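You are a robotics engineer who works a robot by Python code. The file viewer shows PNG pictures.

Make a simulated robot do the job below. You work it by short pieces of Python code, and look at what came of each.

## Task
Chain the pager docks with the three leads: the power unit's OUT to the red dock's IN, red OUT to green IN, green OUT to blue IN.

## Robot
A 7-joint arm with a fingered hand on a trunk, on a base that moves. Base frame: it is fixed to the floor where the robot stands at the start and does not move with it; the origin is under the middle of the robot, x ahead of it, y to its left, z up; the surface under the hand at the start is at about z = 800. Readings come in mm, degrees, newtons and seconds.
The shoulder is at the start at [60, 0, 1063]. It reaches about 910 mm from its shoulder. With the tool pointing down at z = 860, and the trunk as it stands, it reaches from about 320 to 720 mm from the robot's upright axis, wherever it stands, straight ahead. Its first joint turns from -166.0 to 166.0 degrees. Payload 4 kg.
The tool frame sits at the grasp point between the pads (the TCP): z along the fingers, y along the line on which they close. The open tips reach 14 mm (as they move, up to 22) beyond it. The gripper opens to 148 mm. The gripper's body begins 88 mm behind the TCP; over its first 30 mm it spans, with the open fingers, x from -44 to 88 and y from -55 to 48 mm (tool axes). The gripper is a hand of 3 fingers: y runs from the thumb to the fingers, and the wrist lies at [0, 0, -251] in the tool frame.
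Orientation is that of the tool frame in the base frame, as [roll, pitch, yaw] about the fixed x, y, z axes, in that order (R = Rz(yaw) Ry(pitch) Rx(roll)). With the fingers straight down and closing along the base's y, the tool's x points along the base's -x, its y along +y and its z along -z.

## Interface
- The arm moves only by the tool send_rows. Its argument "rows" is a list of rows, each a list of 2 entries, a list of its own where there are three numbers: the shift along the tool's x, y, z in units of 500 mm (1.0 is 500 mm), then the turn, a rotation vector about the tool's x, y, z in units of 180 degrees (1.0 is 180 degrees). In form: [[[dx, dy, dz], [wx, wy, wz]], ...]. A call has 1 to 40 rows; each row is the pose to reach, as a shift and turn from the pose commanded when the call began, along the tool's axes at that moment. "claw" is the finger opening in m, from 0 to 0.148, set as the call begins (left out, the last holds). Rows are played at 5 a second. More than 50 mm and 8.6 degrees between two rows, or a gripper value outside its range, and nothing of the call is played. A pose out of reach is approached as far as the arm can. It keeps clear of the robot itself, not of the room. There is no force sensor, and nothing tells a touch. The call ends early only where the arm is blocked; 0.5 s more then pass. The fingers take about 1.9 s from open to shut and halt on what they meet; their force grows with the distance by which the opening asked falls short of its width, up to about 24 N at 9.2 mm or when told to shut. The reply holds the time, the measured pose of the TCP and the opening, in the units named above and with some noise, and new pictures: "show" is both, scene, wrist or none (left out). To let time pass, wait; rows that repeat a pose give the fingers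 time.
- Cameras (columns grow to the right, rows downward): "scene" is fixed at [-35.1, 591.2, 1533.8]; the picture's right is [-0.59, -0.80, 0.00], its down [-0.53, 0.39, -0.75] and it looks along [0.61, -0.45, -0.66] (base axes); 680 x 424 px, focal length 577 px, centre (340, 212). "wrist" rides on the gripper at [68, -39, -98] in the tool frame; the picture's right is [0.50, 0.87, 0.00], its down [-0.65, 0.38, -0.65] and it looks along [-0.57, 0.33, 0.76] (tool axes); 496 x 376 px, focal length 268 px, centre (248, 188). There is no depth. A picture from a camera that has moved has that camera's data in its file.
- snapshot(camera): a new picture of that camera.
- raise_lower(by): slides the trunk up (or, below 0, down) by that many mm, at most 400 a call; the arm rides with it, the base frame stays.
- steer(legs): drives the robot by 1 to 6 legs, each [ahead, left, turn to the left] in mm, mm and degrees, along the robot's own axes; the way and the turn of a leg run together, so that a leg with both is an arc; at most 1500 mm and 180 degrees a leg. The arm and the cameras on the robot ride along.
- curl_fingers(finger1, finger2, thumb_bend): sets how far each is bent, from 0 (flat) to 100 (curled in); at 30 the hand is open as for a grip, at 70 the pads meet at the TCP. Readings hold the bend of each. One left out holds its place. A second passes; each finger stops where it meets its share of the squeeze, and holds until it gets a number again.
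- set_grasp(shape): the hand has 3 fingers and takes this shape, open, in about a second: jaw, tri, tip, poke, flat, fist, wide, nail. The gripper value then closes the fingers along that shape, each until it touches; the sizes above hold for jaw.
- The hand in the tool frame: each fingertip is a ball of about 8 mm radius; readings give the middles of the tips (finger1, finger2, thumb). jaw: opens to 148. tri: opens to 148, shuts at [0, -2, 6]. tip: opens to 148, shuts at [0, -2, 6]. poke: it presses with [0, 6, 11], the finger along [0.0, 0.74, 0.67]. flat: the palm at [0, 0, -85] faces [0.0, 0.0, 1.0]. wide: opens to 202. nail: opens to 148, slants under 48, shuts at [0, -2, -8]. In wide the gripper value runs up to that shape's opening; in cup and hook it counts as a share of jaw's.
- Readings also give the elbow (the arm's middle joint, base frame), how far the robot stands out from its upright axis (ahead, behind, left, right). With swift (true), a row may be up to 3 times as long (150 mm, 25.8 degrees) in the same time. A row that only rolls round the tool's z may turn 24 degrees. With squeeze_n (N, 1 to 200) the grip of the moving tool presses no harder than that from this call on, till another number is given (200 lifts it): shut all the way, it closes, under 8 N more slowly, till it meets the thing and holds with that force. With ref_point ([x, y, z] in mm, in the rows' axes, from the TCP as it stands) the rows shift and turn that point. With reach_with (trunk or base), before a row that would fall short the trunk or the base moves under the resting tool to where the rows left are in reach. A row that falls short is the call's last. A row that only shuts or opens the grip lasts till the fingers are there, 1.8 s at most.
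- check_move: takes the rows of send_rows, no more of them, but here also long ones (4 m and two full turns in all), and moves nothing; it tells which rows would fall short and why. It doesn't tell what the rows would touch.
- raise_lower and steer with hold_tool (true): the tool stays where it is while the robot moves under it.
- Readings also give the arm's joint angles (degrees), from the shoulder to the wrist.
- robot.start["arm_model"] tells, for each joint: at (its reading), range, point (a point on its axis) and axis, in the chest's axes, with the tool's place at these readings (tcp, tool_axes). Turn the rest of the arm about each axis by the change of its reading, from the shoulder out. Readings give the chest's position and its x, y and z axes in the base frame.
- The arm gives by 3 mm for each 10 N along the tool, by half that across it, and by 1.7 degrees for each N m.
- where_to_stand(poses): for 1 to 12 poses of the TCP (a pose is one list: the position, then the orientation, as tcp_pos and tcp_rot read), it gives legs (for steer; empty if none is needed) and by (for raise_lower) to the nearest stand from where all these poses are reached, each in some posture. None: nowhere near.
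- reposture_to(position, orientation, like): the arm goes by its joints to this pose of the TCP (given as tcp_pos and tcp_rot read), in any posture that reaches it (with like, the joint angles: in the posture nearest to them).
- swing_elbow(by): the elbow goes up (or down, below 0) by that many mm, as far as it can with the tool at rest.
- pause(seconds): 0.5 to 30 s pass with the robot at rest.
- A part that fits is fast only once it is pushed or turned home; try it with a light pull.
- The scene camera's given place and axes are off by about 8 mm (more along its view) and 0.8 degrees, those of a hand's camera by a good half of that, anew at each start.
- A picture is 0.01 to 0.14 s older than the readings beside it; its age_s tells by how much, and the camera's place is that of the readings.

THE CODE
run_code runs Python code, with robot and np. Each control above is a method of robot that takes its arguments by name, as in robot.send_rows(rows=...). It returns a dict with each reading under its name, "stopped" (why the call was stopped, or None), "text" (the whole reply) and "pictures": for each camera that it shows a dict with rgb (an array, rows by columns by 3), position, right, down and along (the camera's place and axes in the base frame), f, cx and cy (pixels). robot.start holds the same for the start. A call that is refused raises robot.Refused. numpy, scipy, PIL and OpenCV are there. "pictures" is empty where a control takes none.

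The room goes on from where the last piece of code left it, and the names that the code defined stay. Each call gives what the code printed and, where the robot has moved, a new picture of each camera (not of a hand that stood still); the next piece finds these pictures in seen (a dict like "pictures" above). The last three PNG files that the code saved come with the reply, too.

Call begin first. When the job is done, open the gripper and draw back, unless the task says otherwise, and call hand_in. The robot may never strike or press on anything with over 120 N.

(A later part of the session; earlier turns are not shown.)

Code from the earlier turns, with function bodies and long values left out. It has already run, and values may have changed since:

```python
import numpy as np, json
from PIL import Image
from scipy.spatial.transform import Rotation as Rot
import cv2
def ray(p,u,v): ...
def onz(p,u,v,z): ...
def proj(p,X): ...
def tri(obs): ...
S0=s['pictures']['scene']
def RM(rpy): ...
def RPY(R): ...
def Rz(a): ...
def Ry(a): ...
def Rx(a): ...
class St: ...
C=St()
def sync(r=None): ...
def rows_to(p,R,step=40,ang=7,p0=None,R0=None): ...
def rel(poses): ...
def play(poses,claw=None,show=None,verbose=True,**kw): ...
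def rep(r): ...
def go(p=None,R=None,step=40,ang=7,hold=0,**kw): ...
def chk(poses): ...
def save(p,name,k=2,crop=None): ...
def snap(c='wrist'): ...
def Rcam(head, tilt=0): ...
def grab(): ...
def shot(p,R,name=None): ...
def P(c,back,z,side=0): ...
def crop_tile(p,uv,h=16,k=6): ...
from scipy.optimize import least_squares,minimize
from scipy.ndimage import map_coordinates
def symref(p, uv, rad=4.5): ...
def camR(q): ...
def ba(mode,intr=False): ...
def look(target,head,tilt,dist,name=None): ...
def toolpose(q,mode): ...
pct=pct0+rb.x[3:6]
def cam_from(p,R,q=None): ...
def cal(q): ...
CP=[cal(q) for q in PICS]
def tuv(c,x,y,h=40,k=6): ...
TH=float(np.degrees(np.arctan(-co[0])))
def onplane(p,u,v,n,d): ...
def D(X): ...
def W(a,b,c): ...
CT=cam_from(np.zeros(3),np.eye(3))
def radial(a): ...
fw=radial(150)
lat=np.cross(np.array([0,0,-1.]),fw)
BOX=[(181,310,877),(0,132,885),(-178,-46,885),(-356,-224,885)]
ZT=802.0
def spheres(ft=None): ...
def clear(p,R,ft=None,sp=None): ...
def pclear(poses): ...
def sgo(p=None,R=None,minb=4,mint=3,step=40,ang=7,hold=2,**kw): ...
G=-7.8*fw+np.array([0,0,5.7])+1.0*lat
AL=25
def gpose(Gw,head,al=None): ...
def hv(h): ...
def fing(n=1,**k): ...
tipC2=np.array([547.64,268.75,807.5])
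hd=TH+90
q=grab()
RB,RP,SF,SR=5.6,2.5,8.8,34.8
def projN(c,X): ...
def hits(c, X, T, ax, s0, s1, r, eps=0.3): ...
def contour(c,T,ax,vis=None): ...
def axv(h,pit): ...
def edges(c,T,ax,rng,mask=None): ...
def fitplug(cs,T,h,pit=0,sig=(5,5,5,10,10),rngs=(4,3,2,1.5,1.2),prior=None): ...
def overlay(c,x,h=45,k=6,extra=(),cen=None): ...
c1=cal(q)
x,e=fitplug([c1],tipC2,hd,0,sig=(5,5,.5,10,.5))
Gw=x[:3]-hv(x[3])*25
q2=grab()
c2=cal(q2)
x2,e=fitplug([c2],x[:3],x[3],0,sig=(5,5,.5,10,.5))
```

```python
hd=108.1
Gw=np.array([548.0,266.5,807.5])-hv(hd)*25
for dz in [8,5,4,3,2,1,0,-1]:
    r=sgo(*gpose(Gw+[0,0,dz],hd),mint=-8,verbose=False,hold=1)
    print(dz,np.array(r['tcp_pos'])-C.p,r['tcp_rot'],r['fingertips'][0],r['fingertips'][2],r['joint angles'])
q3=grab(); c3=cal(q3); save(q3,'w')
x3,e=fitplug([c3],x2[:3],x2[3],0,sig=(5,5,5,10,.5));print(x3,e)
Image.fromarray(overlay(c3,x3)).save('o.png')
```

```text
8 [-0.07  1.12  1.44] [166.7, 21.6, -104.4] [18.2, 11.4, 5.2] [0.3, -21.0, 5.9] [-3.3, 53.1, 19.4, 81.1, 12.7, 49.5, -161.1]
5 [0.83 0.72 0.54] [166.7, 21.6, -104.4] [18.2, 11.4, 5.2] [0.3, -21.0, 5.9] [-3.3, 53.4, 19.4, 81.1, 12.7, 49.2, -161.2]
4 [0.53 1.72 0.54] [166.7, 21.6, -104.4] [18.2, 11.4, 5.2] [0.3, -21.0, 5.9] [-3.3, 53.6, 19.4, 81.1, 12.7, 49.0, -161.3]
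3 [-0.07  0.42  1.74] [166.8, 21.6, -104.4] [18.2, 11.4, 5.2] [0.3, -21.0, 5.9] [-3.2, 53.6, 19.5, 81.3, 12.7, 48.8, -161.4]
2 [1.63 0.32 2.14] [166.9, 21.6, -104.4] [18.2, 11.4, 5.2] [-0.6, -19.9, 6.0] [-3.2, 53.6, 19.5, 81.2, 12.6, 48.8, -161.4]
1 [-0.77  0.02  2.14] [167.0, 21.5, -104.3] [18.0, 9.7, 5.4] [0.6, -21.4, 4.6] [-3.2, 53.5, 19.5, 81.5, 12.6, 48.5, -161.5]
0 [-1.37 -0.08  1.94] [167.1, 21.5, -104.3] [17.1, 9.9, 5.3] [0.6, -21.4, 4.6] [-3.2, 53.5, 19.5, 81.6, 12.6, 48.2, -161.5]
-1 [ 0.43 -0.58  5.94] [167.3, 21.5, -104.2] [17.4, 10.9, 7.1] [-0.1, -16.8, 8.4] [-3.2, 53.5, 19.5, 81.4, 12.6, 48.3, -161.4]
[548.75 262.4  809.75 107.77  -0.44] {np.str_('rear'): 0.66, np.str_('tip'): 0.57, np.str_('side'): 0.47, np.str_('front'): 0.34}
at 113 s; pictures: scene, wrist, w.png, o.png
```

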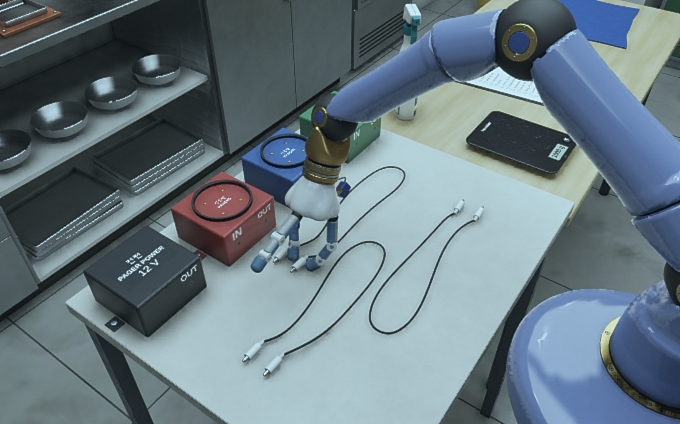

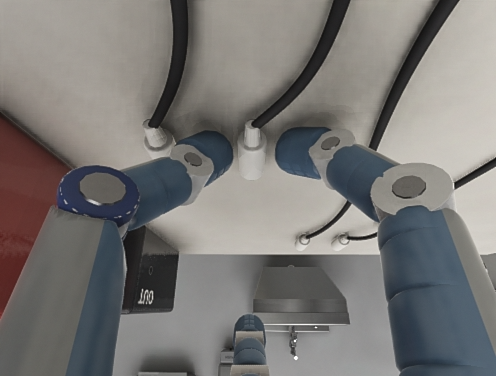

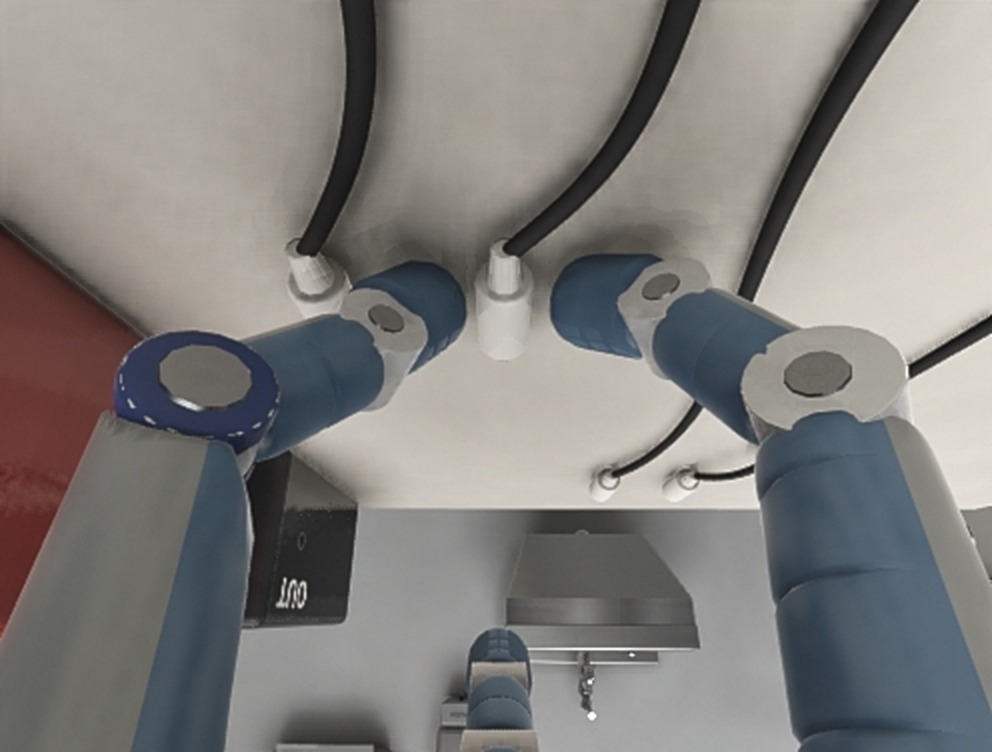

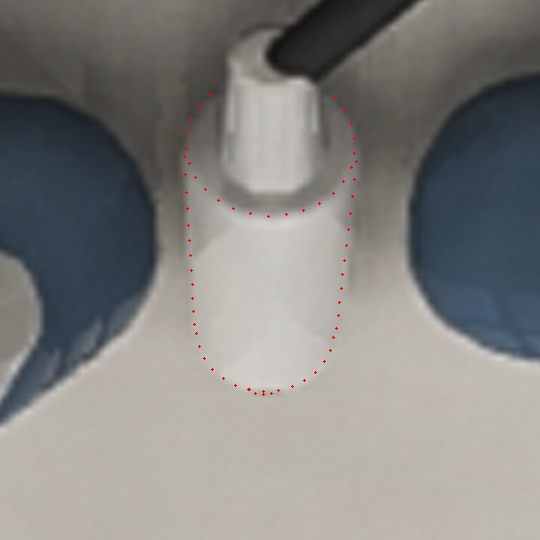

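```python
r=sgo(*gpose(Gw+[0,0,5],hd),mint=-8,hold=2); print(r['fingertips'],r['joint angles'])
r=sgo(*gpose(Gw+[0,0,3],hd),mint=-8,hold=2); print(r['fingertips'],r['joint angles'])
qa=grab(); save(qa,'w0')
```

```text
clear (np.float64(37.8), 'f270-box1') (np.float64(-1.2), 'f270')
t 114.1 tcp [554.1, 248.1, 820.3] [167.0, 21.4, -104.4] err [-1.17  0.62 -0.66] [-0.1  -0.09 -0.05] gap 22.4 bend [63.0, 0.0, 62.0]
[[17.9, 11.2, 5.4], [-98.3, 55.7, -14.2], [0.1, -22.4, 5.6]] [-3.2, 53.4, 19.5, 81.5, 12.5, 48.6, -161.2]
clear (np.float64(36.2), 'f270-box1') (np.float64(-1.9), 'f270')
t 114.9 tcp [554.6, 248.0, 819.9] [167.0, 21.5, -104.3] err [-0.67  0.52  0.94] [ 0.   -0.12  0.05] gap 20.8 bend [63.0, 0.0, 63.0]
[[17.5, 10.1, 6.2], [-98.3, 55.7, -14.2], [0.2, -20.9, 5.9]] [-3.2, 53.5, 19.5, 81.4, 12.5, 48.5, -161.3]
at 115 s; pictures: scene, wrist, w0.png
```

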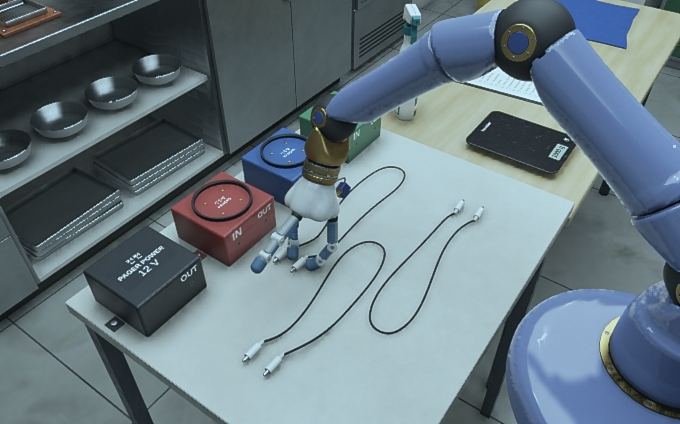

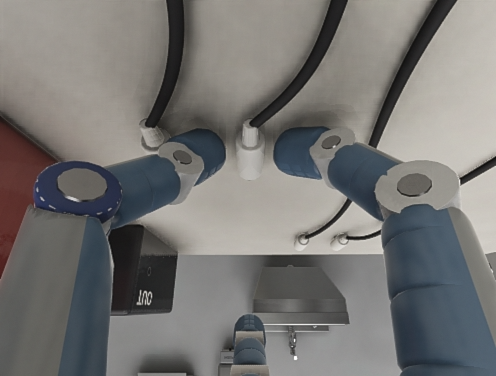

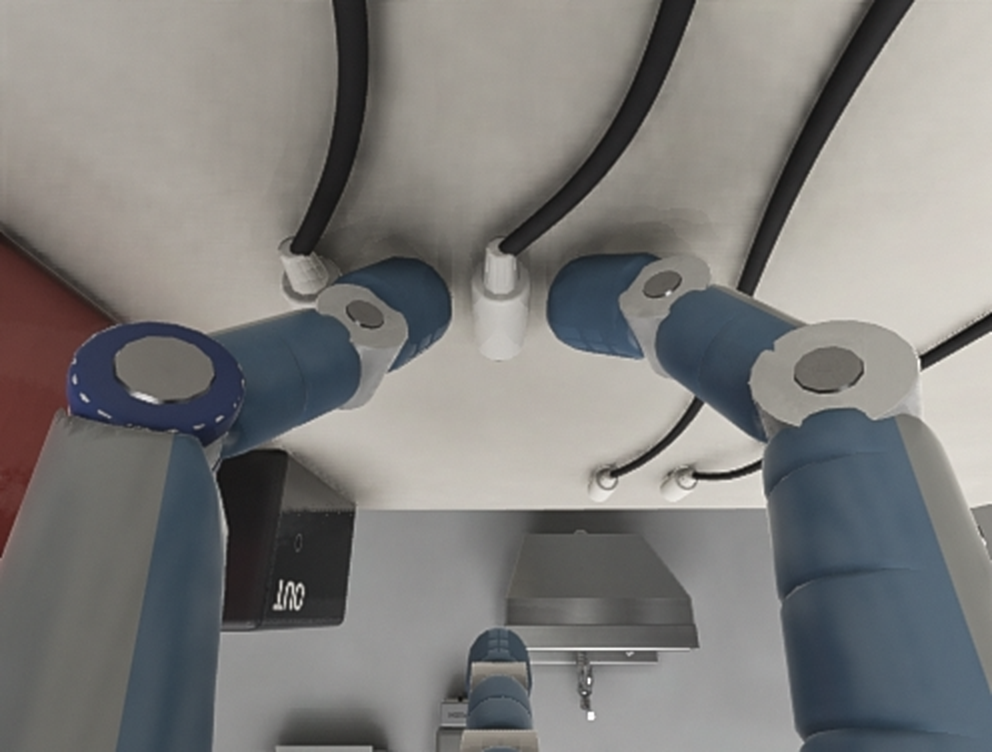

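```python
r=fing(1,finger1=72,thumb_bend=72); print(r['text'])
r=go(hold=3); print(r['fingertips'])
qa=grab(); save(qa,'w0',4,(148,80,348,230))
r=go(C.p+[0,0,16],step=4,hold=2); print(r['fingertips'])
qb=grab(); save(qb,'w1',4,(148,80,348,230))
```

```text
fingers [68.0, 0.0, 70.0] [[8.6, 7.9, 6.2], [-98.3, 55.7, -14.2], [0.2, -11.9, 7.9]] 6.2
t: 116.3
tcp_pos: [554.3, 247.8, 820.2]
tcp_rot: [167.0, 21.5, -104.3]
finger_gap: 6.2
shape: fingers
bend: [68.0, 0.0, 70.0]
fingertips: [[8.6, 7.9, 6.2], [-98.3, 55.7, -14.2], [0.2, -11.9, 7.9]]
joint angles: [-3.2, 53.4, 19.5, 81.5, 12.5, 48.5, -161.2]
elbow: [350.3, 29.3, 1235.4]
trunk travel left (down, up): [-498.0, 92.0]
robot x, y, heading: [0.2, 2.1, 0.0]
stands out: [635.0, 285.0, 352.0, 261.0]
chest position: [0.3, 0.2, 1062.8]
chest axes: [[1.0, -0.0001, 0.0], [0.0001, 1.0, 0.0001], [0.0, -0.0001, 1.0]]
t 117.2 tcp [554.2, 247.8, 820.2] [167.0, 21.5, -104.3] err [-1.07  0.32  1.24] [ 0.   -0.12  0.05] gap 6.2 bend [68.0, 0.0, 70.0]
[[9.5, 7.8, 7.6], [-98.3, 55.7, -14.2], [0.2, -11.9, 7.9]]
t 118.8 tcp [554.4, 246.7, 835.9] [167.0, 21.4, -104.5] err [-0.87 -0.78  0.94] [-0.1  -0.09 -0.15] gap 0.0 bend [71.0, 0.0, 70.0]
[[6.6, 2.8, 5.2], [-98.3, 55.7, -14.2], [0.1, -8.0, 7.2]]
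at 119 s; pictures: scene, wrist, w0.png, w1.png
```

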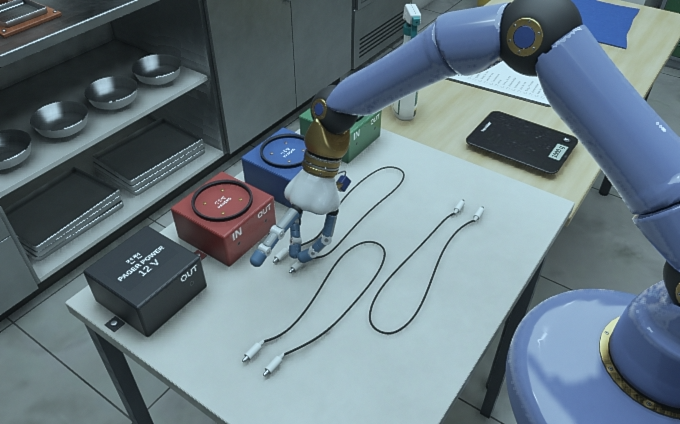

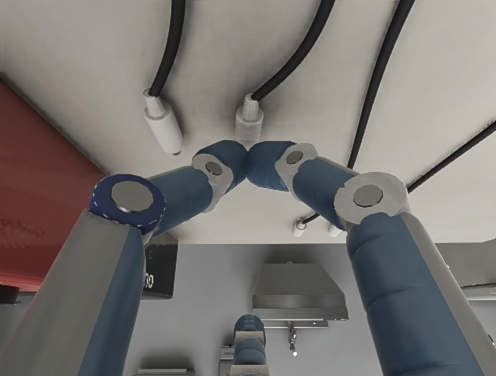

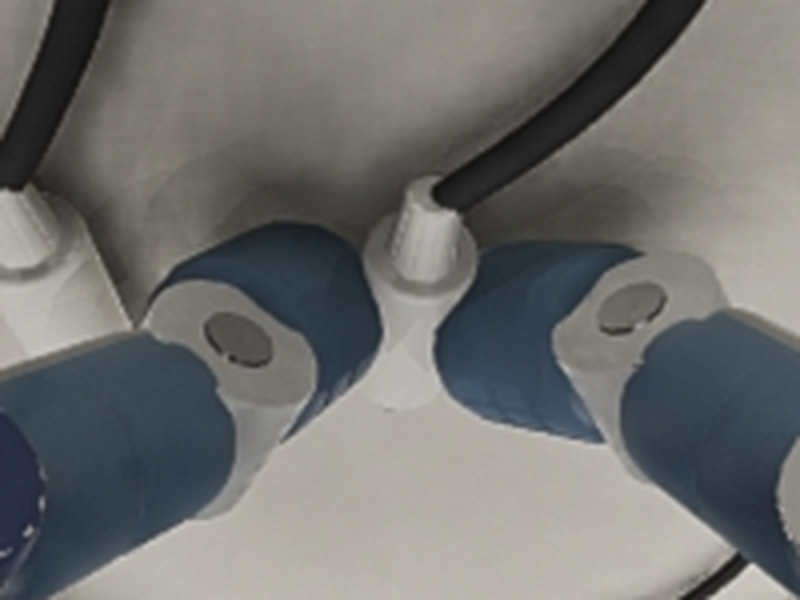

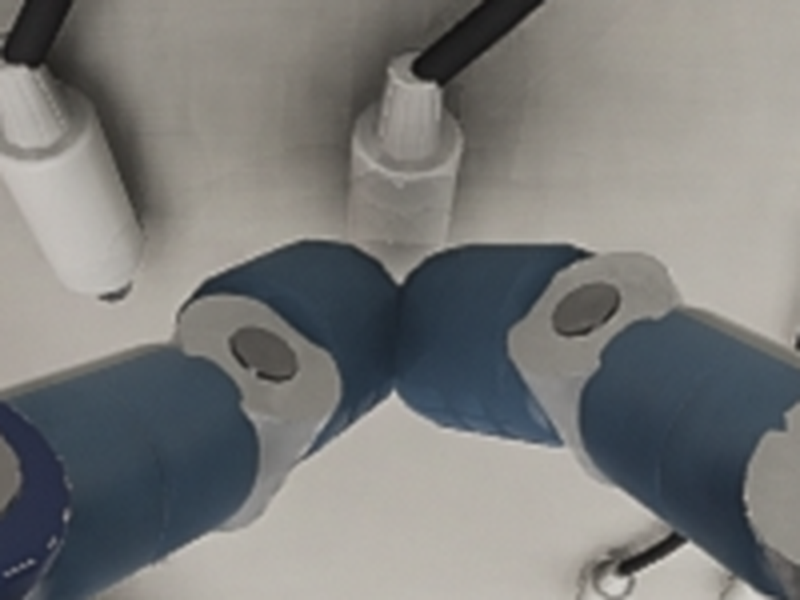

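```python
fing(1,finger1=63,thumb_bend=63)
sgo(C.p+[0,0,20])
Gt=np.array([520,335,807.5])
sgo(*gpose(Gt+[0,0,35],hd)); sgo(*gpose(Gt+[0,0,8],hd))
q0=grab()
def shift(a,b,box):
    x0,y0,x1,y1=box; A=a['rgb'][y0:y1,x0:x1].astype(np.float32).mean(2); B=b['rgb'][y0:y1,x0:x1].astype(np.float32).mean(2)
    M=np.eye(2,3,dtype=np.float32)
    try: cv2.findTransformECC(A,B,M,cv2.MOTION_TRANSLATION,(3,60,1e-5),None,3)
    except Exception as ex: return np.array([np.nan,np.nan])
    return M[:,2]
TB=(55,170,105,200);FB=(392,172,440,200)
for dz in [5,4,3,2,1,0,-1,-2]:
    sgo(*gpose(Gt+[0,0,dz],hd),mint=-9,verbose=False,hold=1); q=grab(); r=q['r']
    sT,sF=shift(q0,q,TB),shift(q0,q,FB)
    print(dz,np.array(r['tcp_pos'])-C.p,cal(q)['tp']-C.p,r['tcp_rot'],sT,sF)
    if max(np.abs(sT).max(),np.abs(sF).max())>3: break
save(q,'w')
```

```text
fingers [63.0, 0.0, 63.0] [[18.5, 10.2, 5.9], [-98.3, 55.7, -14.2], [0.1, -21.0, 6.0]] 20.6
clear (np.float64(36.6), 'f270-box1') (np.float64(20.7), 'f30')
t 120.7 tcp [553.4, 249.3, 854.1] [167.0, 21.4, -104.5] err [-1.87  1.82 -0.86] [-0.1  -0.09 -0.15] gap 20.8 bend [63.0, 0.0, 63.0]
clear (np.float64(36.9), 'f270-box1') (np.float64(30.0), 'f30')
t 121.8 tcp [518.5, 340.2, 849.9] [167.0, 21.4, -104.5] err [-1.    0.46 -1.06] [-0.1  -0.09 -0.15] gap 21.0 bend [63.0, 0.0, 63.0]
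clear (np.float64(41.1), 'f270-box1') (np.float64(3.0), 'f30')
t 122.5 tcp [519.7, 338.4, 823.5] [167.0, 21.6, -104.3] err [ 0.2  -1.34 -0.46] [ 0.1  -0.14  0.05] gap 21.0 bend [63.0, 0.0, 63.0]
5 [ 1.1  -0.04 -1.66] [ 0.52  0.41 -0.93] [167.0, 21.4, -104.5] [ 0.   -0.02] [-0.02 -0.09]
4 [ 1.1   0.06 -0.56] [0.53 0.46 0.12] [167.0, 21.4, -104.5] [-0.02 -0.01] [-0.04 -0.06]
3 [ 1.8  -1.64  1.34] [ 0.73 -0.28  1.63] [167.0, 21.6, -104.3] [3.4 0.5] [-0.01 -0.08]
at 126 s; pictures: scene, wrist, w.png
```

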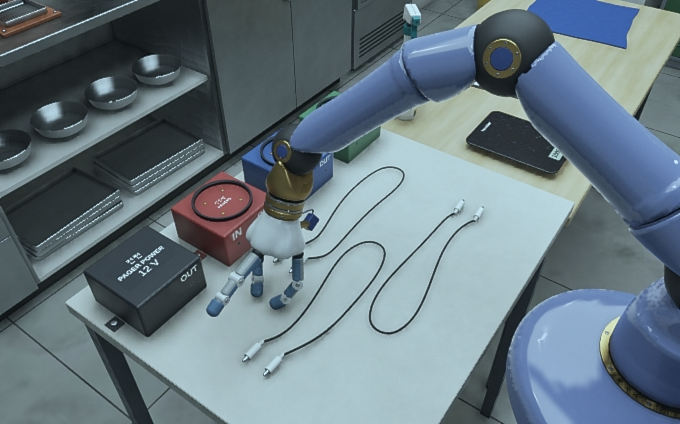

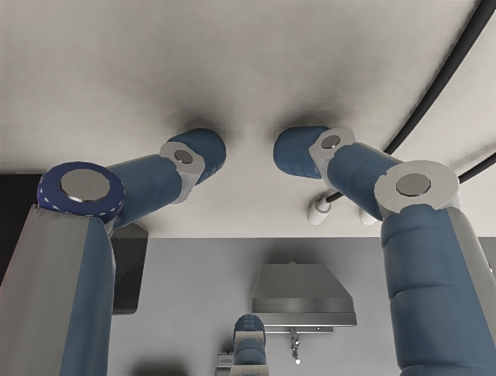

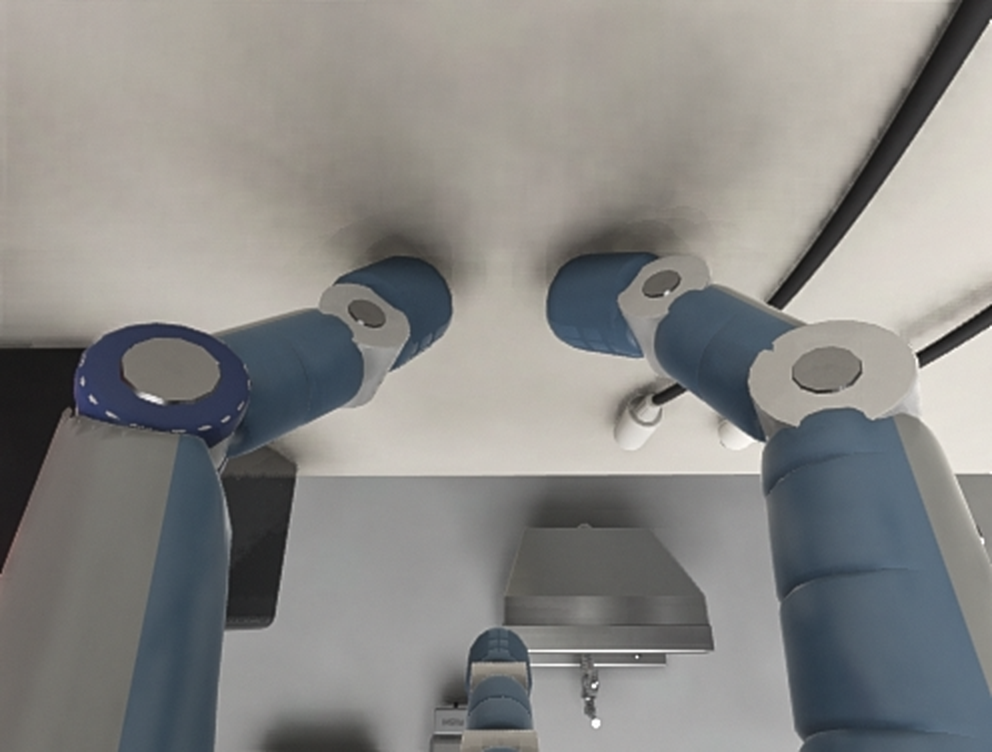

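```python
sgo(*gpose(Gt+[0,0,7],hd),mint=-9)
fing(1,finger1=66,thumb_bend=66); go(hold=2,verbose=False)
q0=grab()
TB=(70,170,125,205);FB=(375,172,425,205);TB2=(178,148,210,175);FB2=(300,135,335,165)
for dz in [4,3,2.3,1.6,0.9,0.2,-0.5,-1.2,-2]:
    sgo(*gpose(Gt+[0,0,dz],hd),mint=-12,verbose=False,hold=1); q=grab(); r=q['r']
    sT,sF,sT2,sF2=[shift(q0,q,b) for b in(TB,FB,TB2,FB2)]
    print(dz,cal(q)['tp']-C.p,r['tcp_rot'],sT,sT2,'|',sF,sF2)
    if max(np.abs(sF2).max(),np.abs(sF).max())>1.5: break
save(q0,'w0',4,(148,80,348,230));save(q,'w',4,(148,80,348,230))
sgo(*gpose(Gt+[0,0,12],hd),mint=-12)
```

```text
clear (np.float64(41.4), 'f270-box1') (np.float64(1.5), 'f270')
t 126.9 tcp [517.9, 340.1, 823.8] [167.0, 21.4, -104.4] err [-1.6   0.36  0.84] [-0.1  -0.09 -0.05] gap 21.4 bend [63.0, 0.0, 63.0]
fingers [66.0, 0.0, 66.0] [[14.2, 7.4, 6.8], [-98.3, 55.7, -14.2], [-0.6, -14.1, 5.7]] 12.0
4 [-0.53  0.99  0.22] [166.9, 21.4, -104.4] [0.02 0.02] [ 0.02 -0.01] | [ 0.02 -0.05] [0.03 0.01]
3 [-0.59  1.38  0.92] [167.0, 21.4, -104.4] [0.24 0.06] [0.26 0.16] | [ 0.   -0.03] [0.04 0.01]
2.3 [-1.26  1.01  1.21] [167.0, 21.4, -104.4] [-3.56 -0.74] [-2.35 -1.01] | [ 0.01 -0.05] [0.05 0.01]
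1.6 [-0.49  0.75  0.62] [167.0, 21.4, -104.5] [nan nan] [20.49  7.37] | [-2.35  0.58] [-2.52  1.55]
clear (np.float64(45.1), 'f270-box1') (np.float64(3.6), 'f30')
t 134.7 tcp [518.5, 338.9, 828.2] [167.0, 21.4, -104.5] err [-1.   -0.84  0.24] [-0.1  -0.09 -0.15] gap 12.7 bend [66.0, 0.0, 65.0]
at 135 s; pictures: scene, wrist, w0.png, w.png
```

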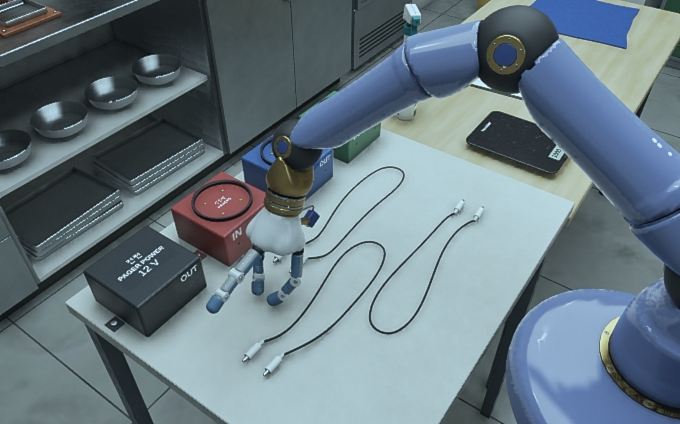

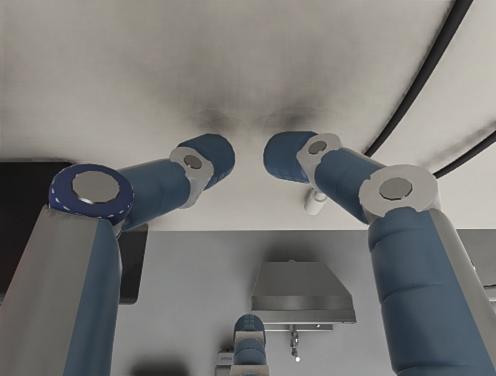

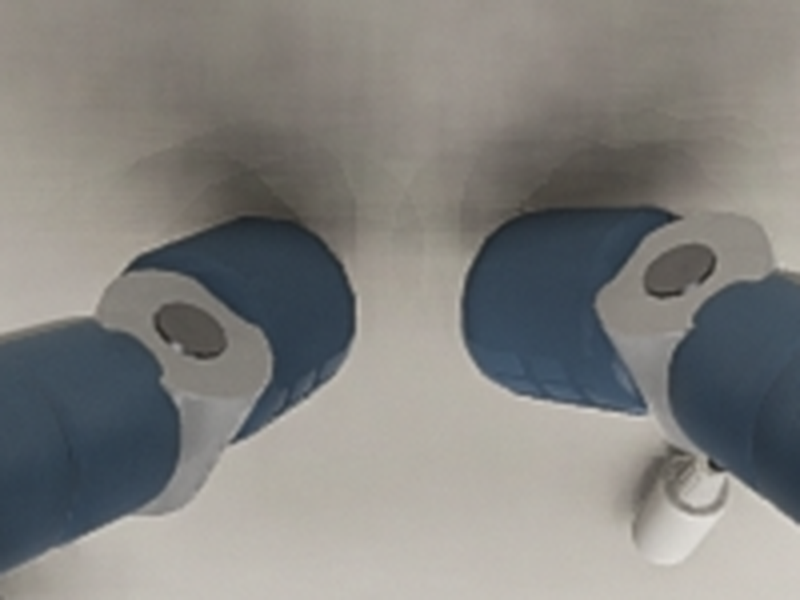

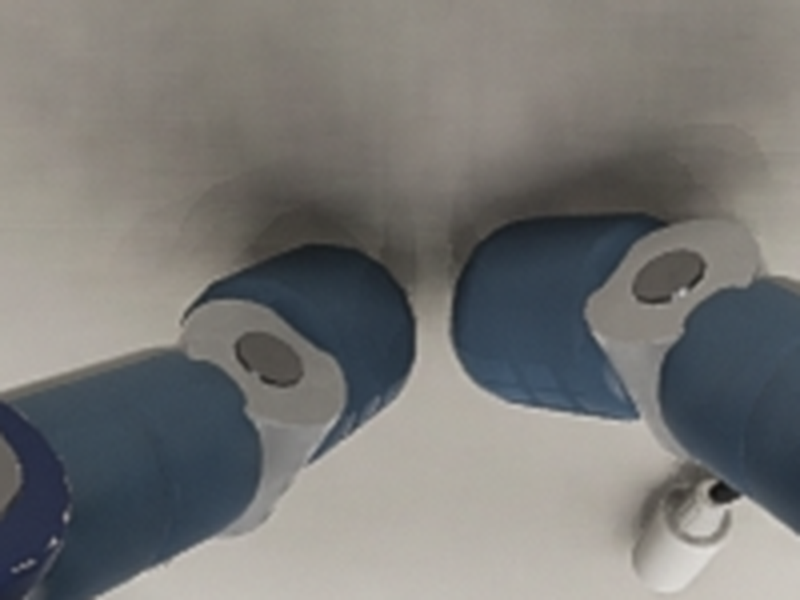

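```python
sgo(*gpose(Gt+[0,0,35],hd))
fing(1,finger1=64,thumb_bend=64)
sgo(*gpose(Gw+[0,0,35],hd))
q=grab(); c=cal(q)
x,e=fitplug([c],[548.2,266.3,807.5],hd,0,sig=(5,5,.3,10,.3),rngs=(6,4,3,2,1.5,1.2));print(x,e)
Image.fromarray(overlay(c,x)).save('o.png')
```

```text
clear (np.float64(42.5), 'f270-box1') (np.float64(15.2), 'f30')
t 135.4 tcp [518.6, 338.7, 848.8] [167.0, 21.4, -104.5] err [-0.9  -1.04 -2.16] [-0.1  -0.09 -0.15] gap 12.6 bend [66.0, 0.0, 65.0]
fingers [64.0, 0.0, 64.0] [[17.4, 10.3, 5.8], [-98.3, 55.7, -14.2], [0.2, -19.3, 6.2]] 18.0
clear (np.float64(37.1), 'f270-box1') (np.float64(30.2), 'f270')
t 137.4 tcp [554.0, 248.8, 850.9] [166.8, 21.5, -104.4] err [-1.27  1.32 -0.06] [0.05 0.06 0.03] gap 18.1 bend [64.0, 0.0, 64.0]
[547.56 267.75 807.72 104.63   0.09] {np.str_('rear'): 0.32, np.str_('tip'): 0.35, np.str_('side'): 0.44, np.str_('front'): 0.43}
at 138 s; pictures: scene, wrist, o.png
```

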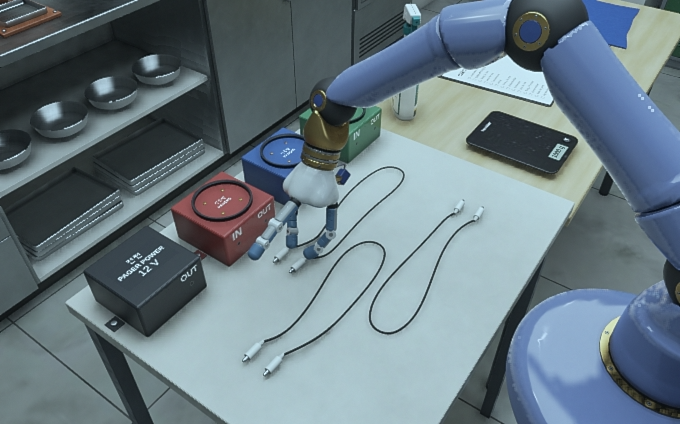

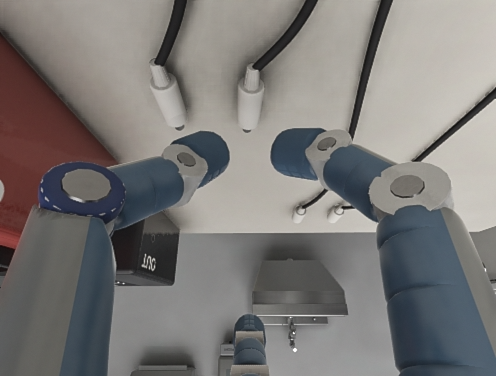

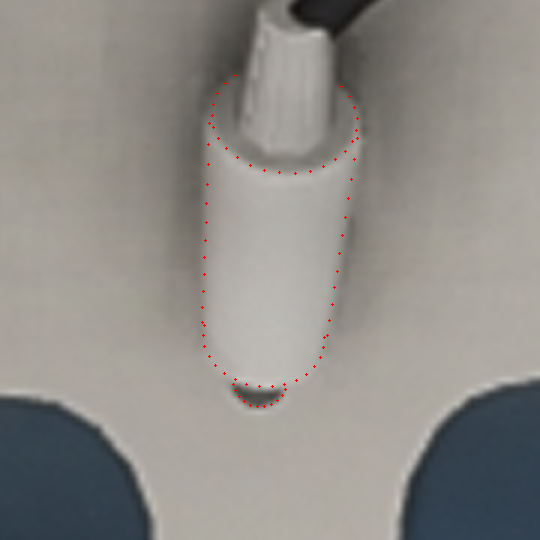

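```python
ROLL=-2.0
def gR(head,al=None,roll=None):
    return Rot.from_rotvec(hv(head)*np.radians(ROLL if roll is None else roll)).as_matrix()@Rcam(head,AL if al is None else al)
def gpose(Gw,head,al=None,roll=None):
    R=gR(head,al,roll); return np.array(Gw)-R@G,R
hd=x[3]; Gw=x[:3]-hv(hd)*25; Gw[2]=807.5
sgo(*gpose(Gw+[0,0,12],hd)); sgo(*gpose(Gw+[0,0,3],hd),mint=-9,step=4,squeeze_n=8)
q=grab(); save(q,'w0',4,(148,80,348,230))
fing(1,finger1=65.5,thumb_bend=65.5)
sgo(*gpose(Gw+[0,0,1.2],hd),mint=-9,step=4)
r=fing(1,finger1=72,thumb_bend=72)
r=go(hold=3); print(r['fingertips'])
qa=grab(); save(qa,'w1',4,(148,80,348,230))
r=go(C.p+[0,0,8],step=4,hold=2); print(r['fingertips'])
qb=grab(); save(qb,'w2',4,(148,80,348,230))
```

```text
clear (np.float64(38.7), 'f270-box1') (np.float64(6.9), 'f30')
t 138.4 tcp [554.3, 248.6, 828.4] [168.8, 22.4, -107.4] err [0.92 0.36 0.41] [-0.15 -0.05 -0.25] gap 18.1 bend [64.0, 0.0, 64.0]
clear (np.float64(42.0), 'f270-box1') (np.float64(-2.1), 'f30')
t 139.5 tcp [551.5, 247.7, 819.1] [168.8, 22.5, -107.3] err [-1.88 -0.54  0.11] [-0.06 -0.08 -0.15] gap 18.2 bend [64.0, 0.0, 64.0]
fingers [65.0, 0.0, 64.0] [[13.9, 8.5, 5.2], [-98.3, 55.7, -14.2], [-0.1, -16.6, 6.0]] 14.7
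clear (np.float64(42.8), 'f270-box1') (np.float64(-2.3), 'f30')
t 141.8 tcp [553.2, 247.6, 819.0] [168.9, 22.5, -107.4] err [-0.18 -0.64  1.81] [-0.09 -0.16 -0.29] gap 13.9 bend [65.0, 0.0, 66.0]
fingers [66.0, 0.0, 68.0] [[12.1, 8.3, 6.5], [-98.3, 55.7, -14.2], [0.0, -13.6, 6.8]] 10.6
t 144.1 tcp [553.0, 247.3, 819.2] [168.9, 22.5, -107.4] err [-0.38 -0.94  2.01] [-0.09 -0.16 -0.29] gap 11.9 bend [65.0, 0.0, 68.0]
[[13.4, 9.4, 7.0], [-98.3, 55.7, -14.2], [0.0, -13.6, 6.8]]
t 145.3 tcp [551.7, 248.0, 826.8] [168.8, 22.5, -107.4] err [-1.68 -0.24  1.61] [-0.06 -0.08 -0.25] gap 15.5 bend [64.0, 0.0, 67.0]
[[15.3, 10.1, 8.5], [-98.3, 55.7, -14.2], [0.2, -15.5, 7.4]]
at 146 s; pictures: scene, wrist, w0.png, w1.png, w2.png
```

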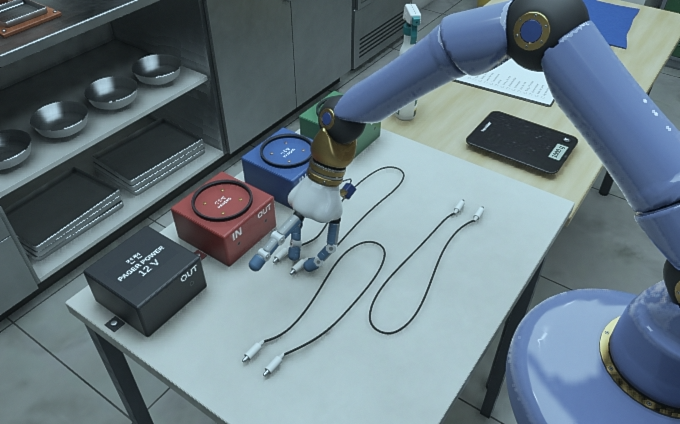

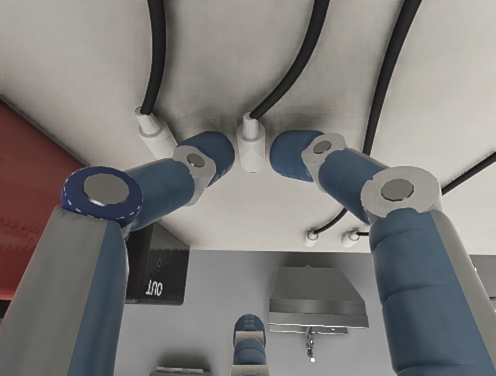

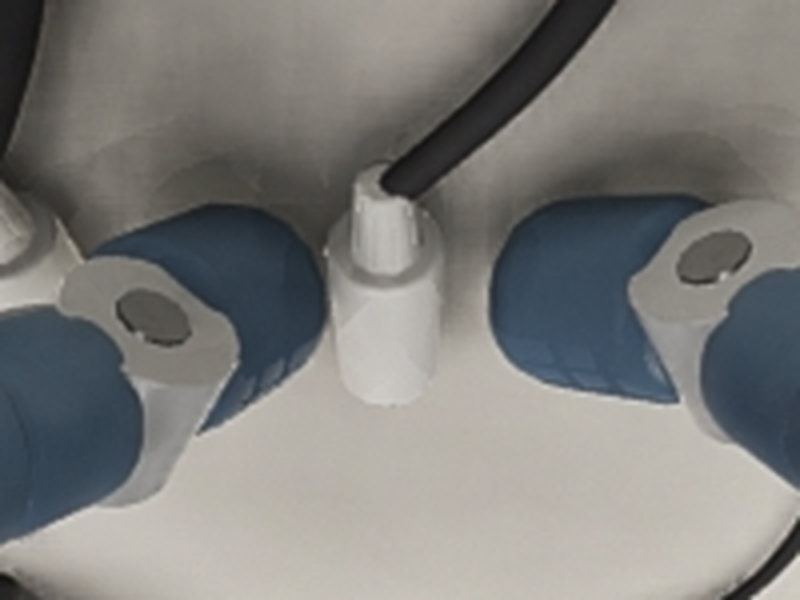

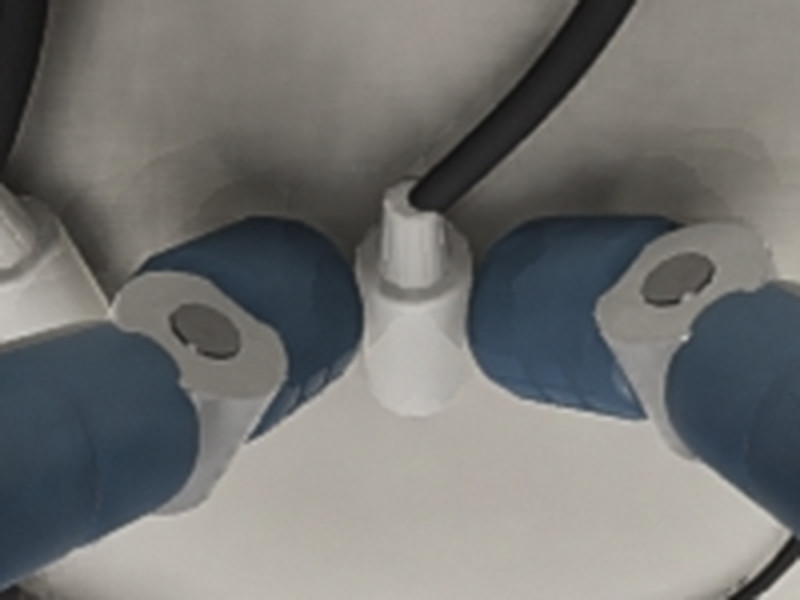

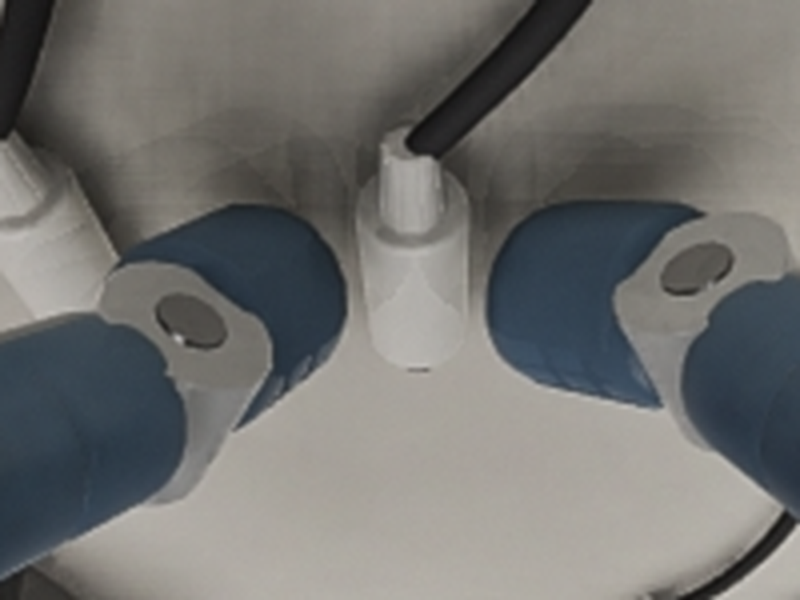

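```python
r=go(hold=4); print(r['fingertips'])
fing(1,finger1=65,thumb_bend=65)
q=grab(); c=cal(q); x,e=fitplug([c],x[:3],hd,0,sig=(5,5,.3,10,.3),rngs=(6,4,3,2,1.5,1.2));print(x,e)
Gw=x[:3]-hv(x[3])*25; Gw[2]=807.5; hd=x[3]
r=sgo(*gpose(Gw+[0,0,2.3],hd),mint=-9,step=4,squeeze_n=16); print(r['fingertips'])
q=grab(); save(q,'w0',4,(148,80,348,230))
r=fing(1,finger1=72,thumb_bend=72)
r=go(hold=3); print(r['fingertips'])
qa=grab(); save(qa,'w1',4,(148,80,348,230))
r=go(C.p+[0,0,8],step=4,hold=2); print(r['fingertips'])
qb=grab(); save(qb,'w2',4,(148,80,348,230))
```

```text
t 146.7 tcp [551.7, 248.0, 826.7] [168.7, 22.5, -107.3] err [-1.68 -0.24  1.51] [-0.03  0.01 -0.11] gap 15.5 bend [64.0, 0.0, 67.0]
[[15.3, 10.1, 8.5], [-98.3, 55.7, -14.2], [0.2, -15.5, 7.4]]
fingers [65.0, 0.0, 65.0] [[14.6, 9.5, 6.1], [-98.3, 55.7, -14.2], [0.4, -18.1, 5.9]] 14.8
[545.49 267.14 809.17 105.09  -0.19] {np.str_('rear'): 0.53, np.str_('tip'): 0.71, np.str_('side'): 0.73, np.str_('front'): 0.47}
clear (np.float64(44.0), 'f270-box1') (np.float64(-2.1), 'f30')
t 149.2 tcp [550.6, 246.5, 819.1] [168.8, 22.4, -106.8] err [-0.87 -1.18  0.81] [-0.15 -0.05 -0.12] gap 14.3 bend [65.0, 0.0, 65.0]
[[13.9, 7.7, 6.0], [-98.3, 55.7, -14.2], [-0.2, -17.5, 5.7]]
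fingers [64.0, 0.0, 73.0] [[14.8, 11.7, 7.6], [-98.3, 55.7, -14.2], [-0.4, -2.1, 2.4]] 5.3
t 151.9 tcp [550.4, 247.4, 819.7] [168.8, 22.4, -106.9] err [-1.07 -0.28  1.41] [-0.15 -0.05 -0.22] gap 5.4 bend [64.0, 0.0, 73.0]
[[12.7, 12.5, 8.5], [-98.3, 55.7, -14.2], [-0.4, -2.1, 2.4]]
t 153.2 tcp [550.7, 247.0, 825.5] [168.9, 22.4, -106.8] err [-0.77 -0.68 -0.79] [-0.18 -0.14 -0.16] gap 2.2 bend [67.0, 0.0, 70.0]
[[11.5, 6.1, 6.3], [-98.3, 55.7, -14.2], [0.2, -7.5, 6.2]]
at 154 s; pictures: scene, wrist, w0.png, w1.png, w2.png
```

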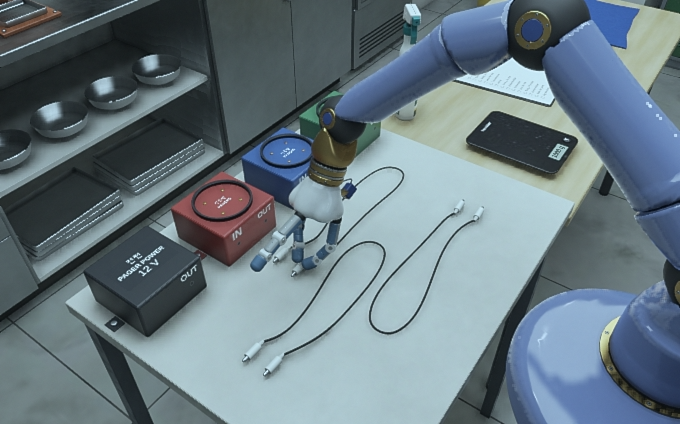

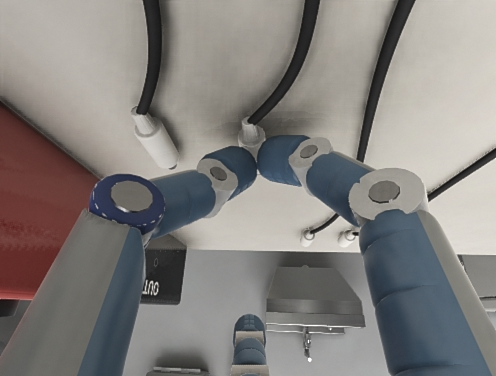

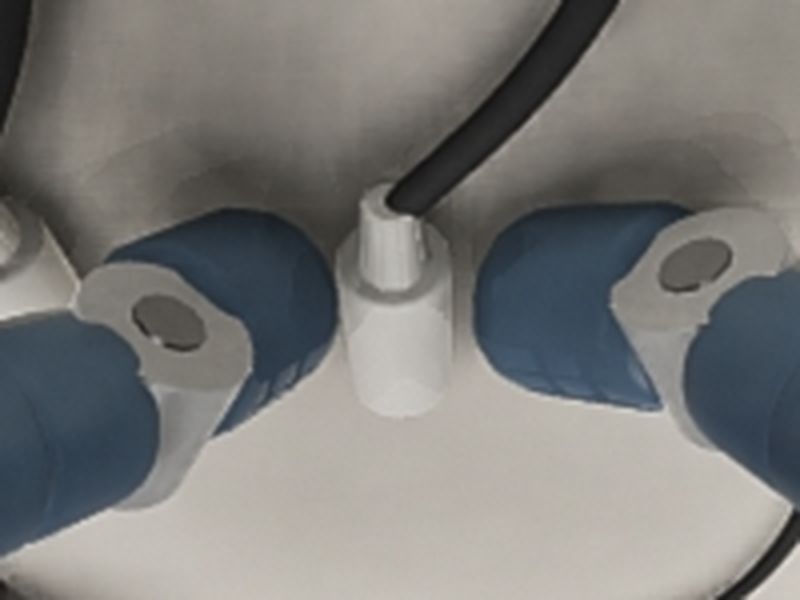

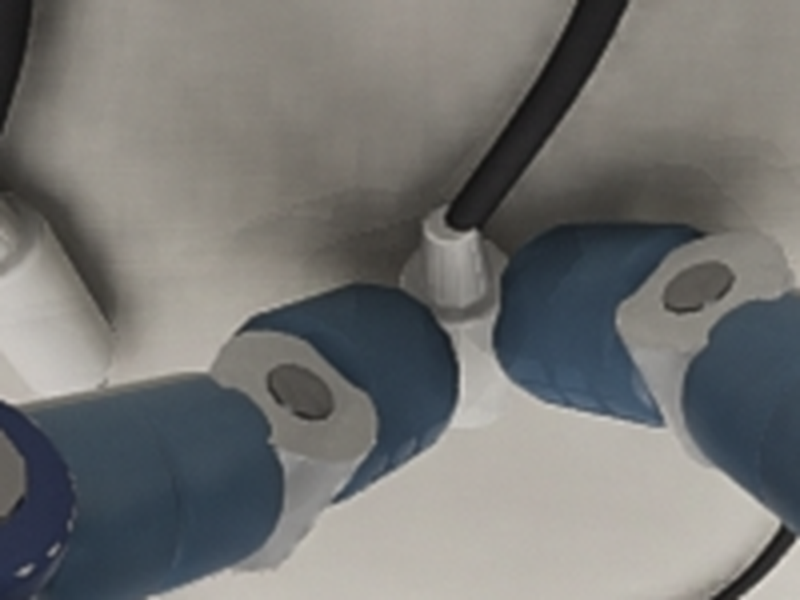

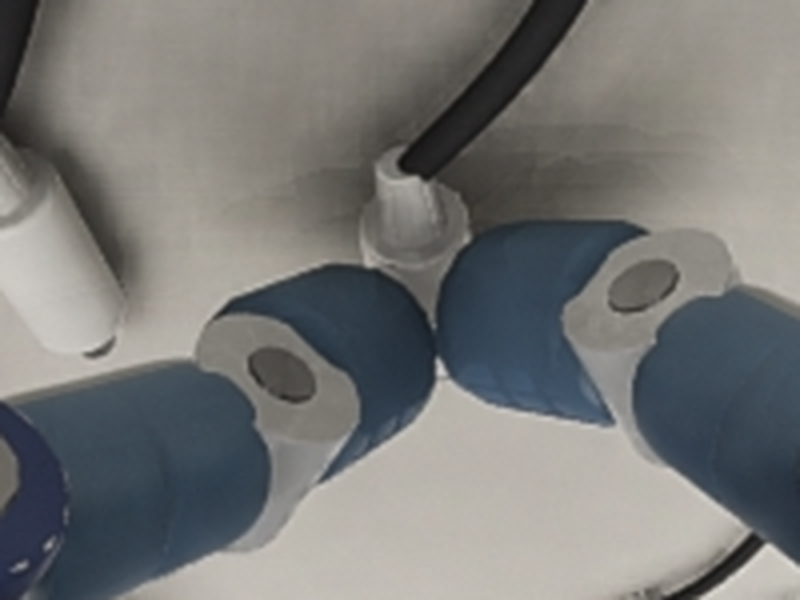

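```python
fing(1,finger1=64,thumb_bend=64)
sgo(C.p+[0,0,15],mint=-9,squeeze_n=200)
def relocate(x,rngs=(9,6,4,3,2,1.5,1.2)):
    q=grab(); c=cal(q); x,e=fitplug([c],[x[0],x[1],807.5],x[3],0,sig=(8,8,.3,15,.3),rngs=rngs);print('plug',x,{str(k):v for k,v in e.items()}); return x,c
x,c=relocate(x); Image.fromarray(overlay(c,x)).save('o.png')
```

```text
fingers [64.0, 0.0, 64.0] [[16.1, 8.8, 5.2], [-98.3, 55.7, -14.2], [0.1, -19.2, 5.4]] 17.6
clear (np.float64(43.6), 'f270-box1') (np.float64(13.5), 'f30')
t 155.3 tcp [550.7, 246.7, 839.1] [168.8, 22.5, -106.7] err [-0.77 -0.98 -2.19] [-0.06 -0.08 -0.02] gap 18.0 bend [64.0, 0.0, 64.0]
plug [538.72 268.99 807.61 111.65  -0.06] {'rear': 0.35, 'tip': 0.56, 'side': 0.53, 'front': 0.38}
at 156 s; pictures: scene, wrist, o.png
```

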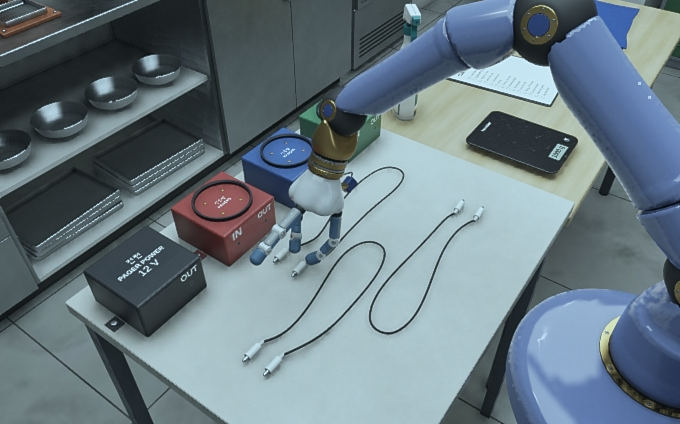

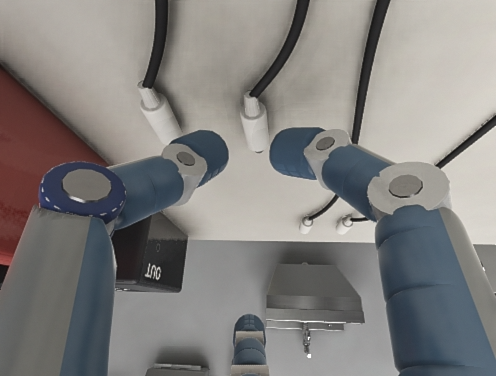

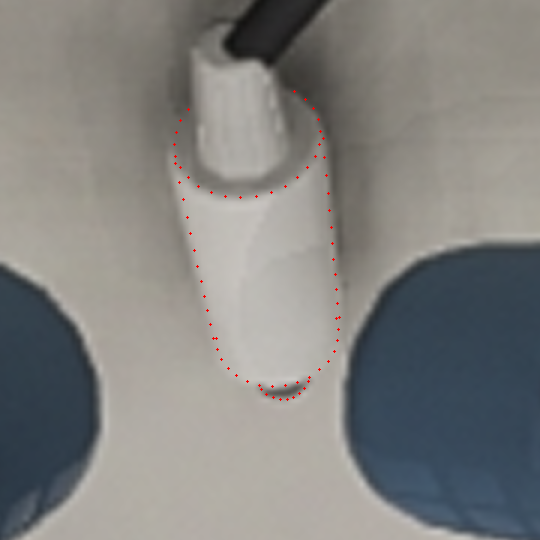

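```python
def zoomw(q): return crop_tile(q,(250,155),50,4)[40:360]
def montage(ims,name,n=3):
    ims=list(ims)
    while len(ims)%n: ims.append(np.zeros_like(ims[0]))
    Image.fromarray(np.vstack([np.hstack(ims[i:i+n]) for i in range(0,len(ims),n)])).save(name+'.png')
hd=x[3]; Gw=x[:3]-hv(hd)*25; Gw[2]=807.5
Gw=Gw-hv(hd+90)*1.0
ims=[]
sgo(*gpose(Gw+[0,0,14],hd)); sgo(*gpose(Gw+[0,0,3],hd),mint=-9,step=4); ims.append(zoomw(grab()))
fing(1,finger1=65.5,thumb_bend=65.5)
sgo(*gpose(Gw+[0,0,1.5],hd),mint=-9,step=4); ims.append(zoomw(grab()))
for b in (66.5,67.5):
    fing(1,finger1=b,thumb_bend=b); ims.append(zoomw(grab()))
r=go(C.p+[0,0,3],step=1,hold=1); print(r['fingertips']); ims.append(zoomw(grab()))
r=go(C.p+[0,0,6],step=2,hold=1); print(r['fingertips']); ims.append(zoomw(grab()))
montage(ims,'m')
```

```text
clear (np.float64(41.7), 'f270-box1') (np.float64(9.0), 'f30')
t 156.3 tcp [546.1, 248.9, 829.8] [168.9, 22.5, -100.1] err [-1.71 -1.81 -0.19] [-0.07 -0.17 -0.01] gap 18.0 bend [64.0, 0.0, 64.0]
clear (np.float64(41.7), 'f270-box1') (np.float64(-2.0), 'f30')
t 157.8 tcp [547.0, 249.5, 819.0] [168.9, 22.4, -100.3] err [-0.81 -1.21  0.01] [-0.16 -0.16 -0.21] gap 19.0 bend [64.0, 0.0, 64.0]
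fingers [65.0, 0.0, 65.0] [[14.5, 9.5, 6.0], [-98.3, 55.7, -14.2], [0.2, -16.8, 6.4]] 15.1
clear (np.float64(42.4), 'f270-box1') (np.float64(-2.8), 'f30')
t 160.6 tcp [545.8, 249.9, 818.3] [168.8, 22.5, -100.1] err [-2.01 -0.81  0.81] [-0.05 -0.08  0.03] gap 14.0 bend [66.0, 0.0, 64.0]
fingers [66.0, 0.0, 65.0] [[15.7, 6.6, 4.2], [-98.3, 55.7, -14.2], [0.0, -17.4, 4.1]] 13.0
fingers [66.0, 0.0, 67.0] [[14.4, 8.1, 4.2], [-98.3, 55.7, -14.2], [0.2, -11.8, 4.7]] 9.7
t 166.7 tcp [547.2, 250.3, 820.7] [168.8, 22.3, -100.2] err [-0.61 -0.41  0.21] [-0.25 -0.05 -0.07] gap 6.8 bend [68.0, 0.0, 69.0]
[[8.4, 7.9, 4.4], [-98.3, 55.7, -14.2], [-0.7, -10.3, 6.4]]
t 168.7 tcp [547.0, 251.3, 825.4] [168.8, 22.3, -100.2] err [-0.81  0.59 -1.09] [-0.25 -0.05 -0.07] gap 8.7 bend [67.0, 0.0, 67.0]
[[11.6, 6.9, 6.1], [-98.3, 55.7, -14.2], [0.1, -13.3, 5.5]]
at 169 s; pictures: scene, wrist, m.png
```

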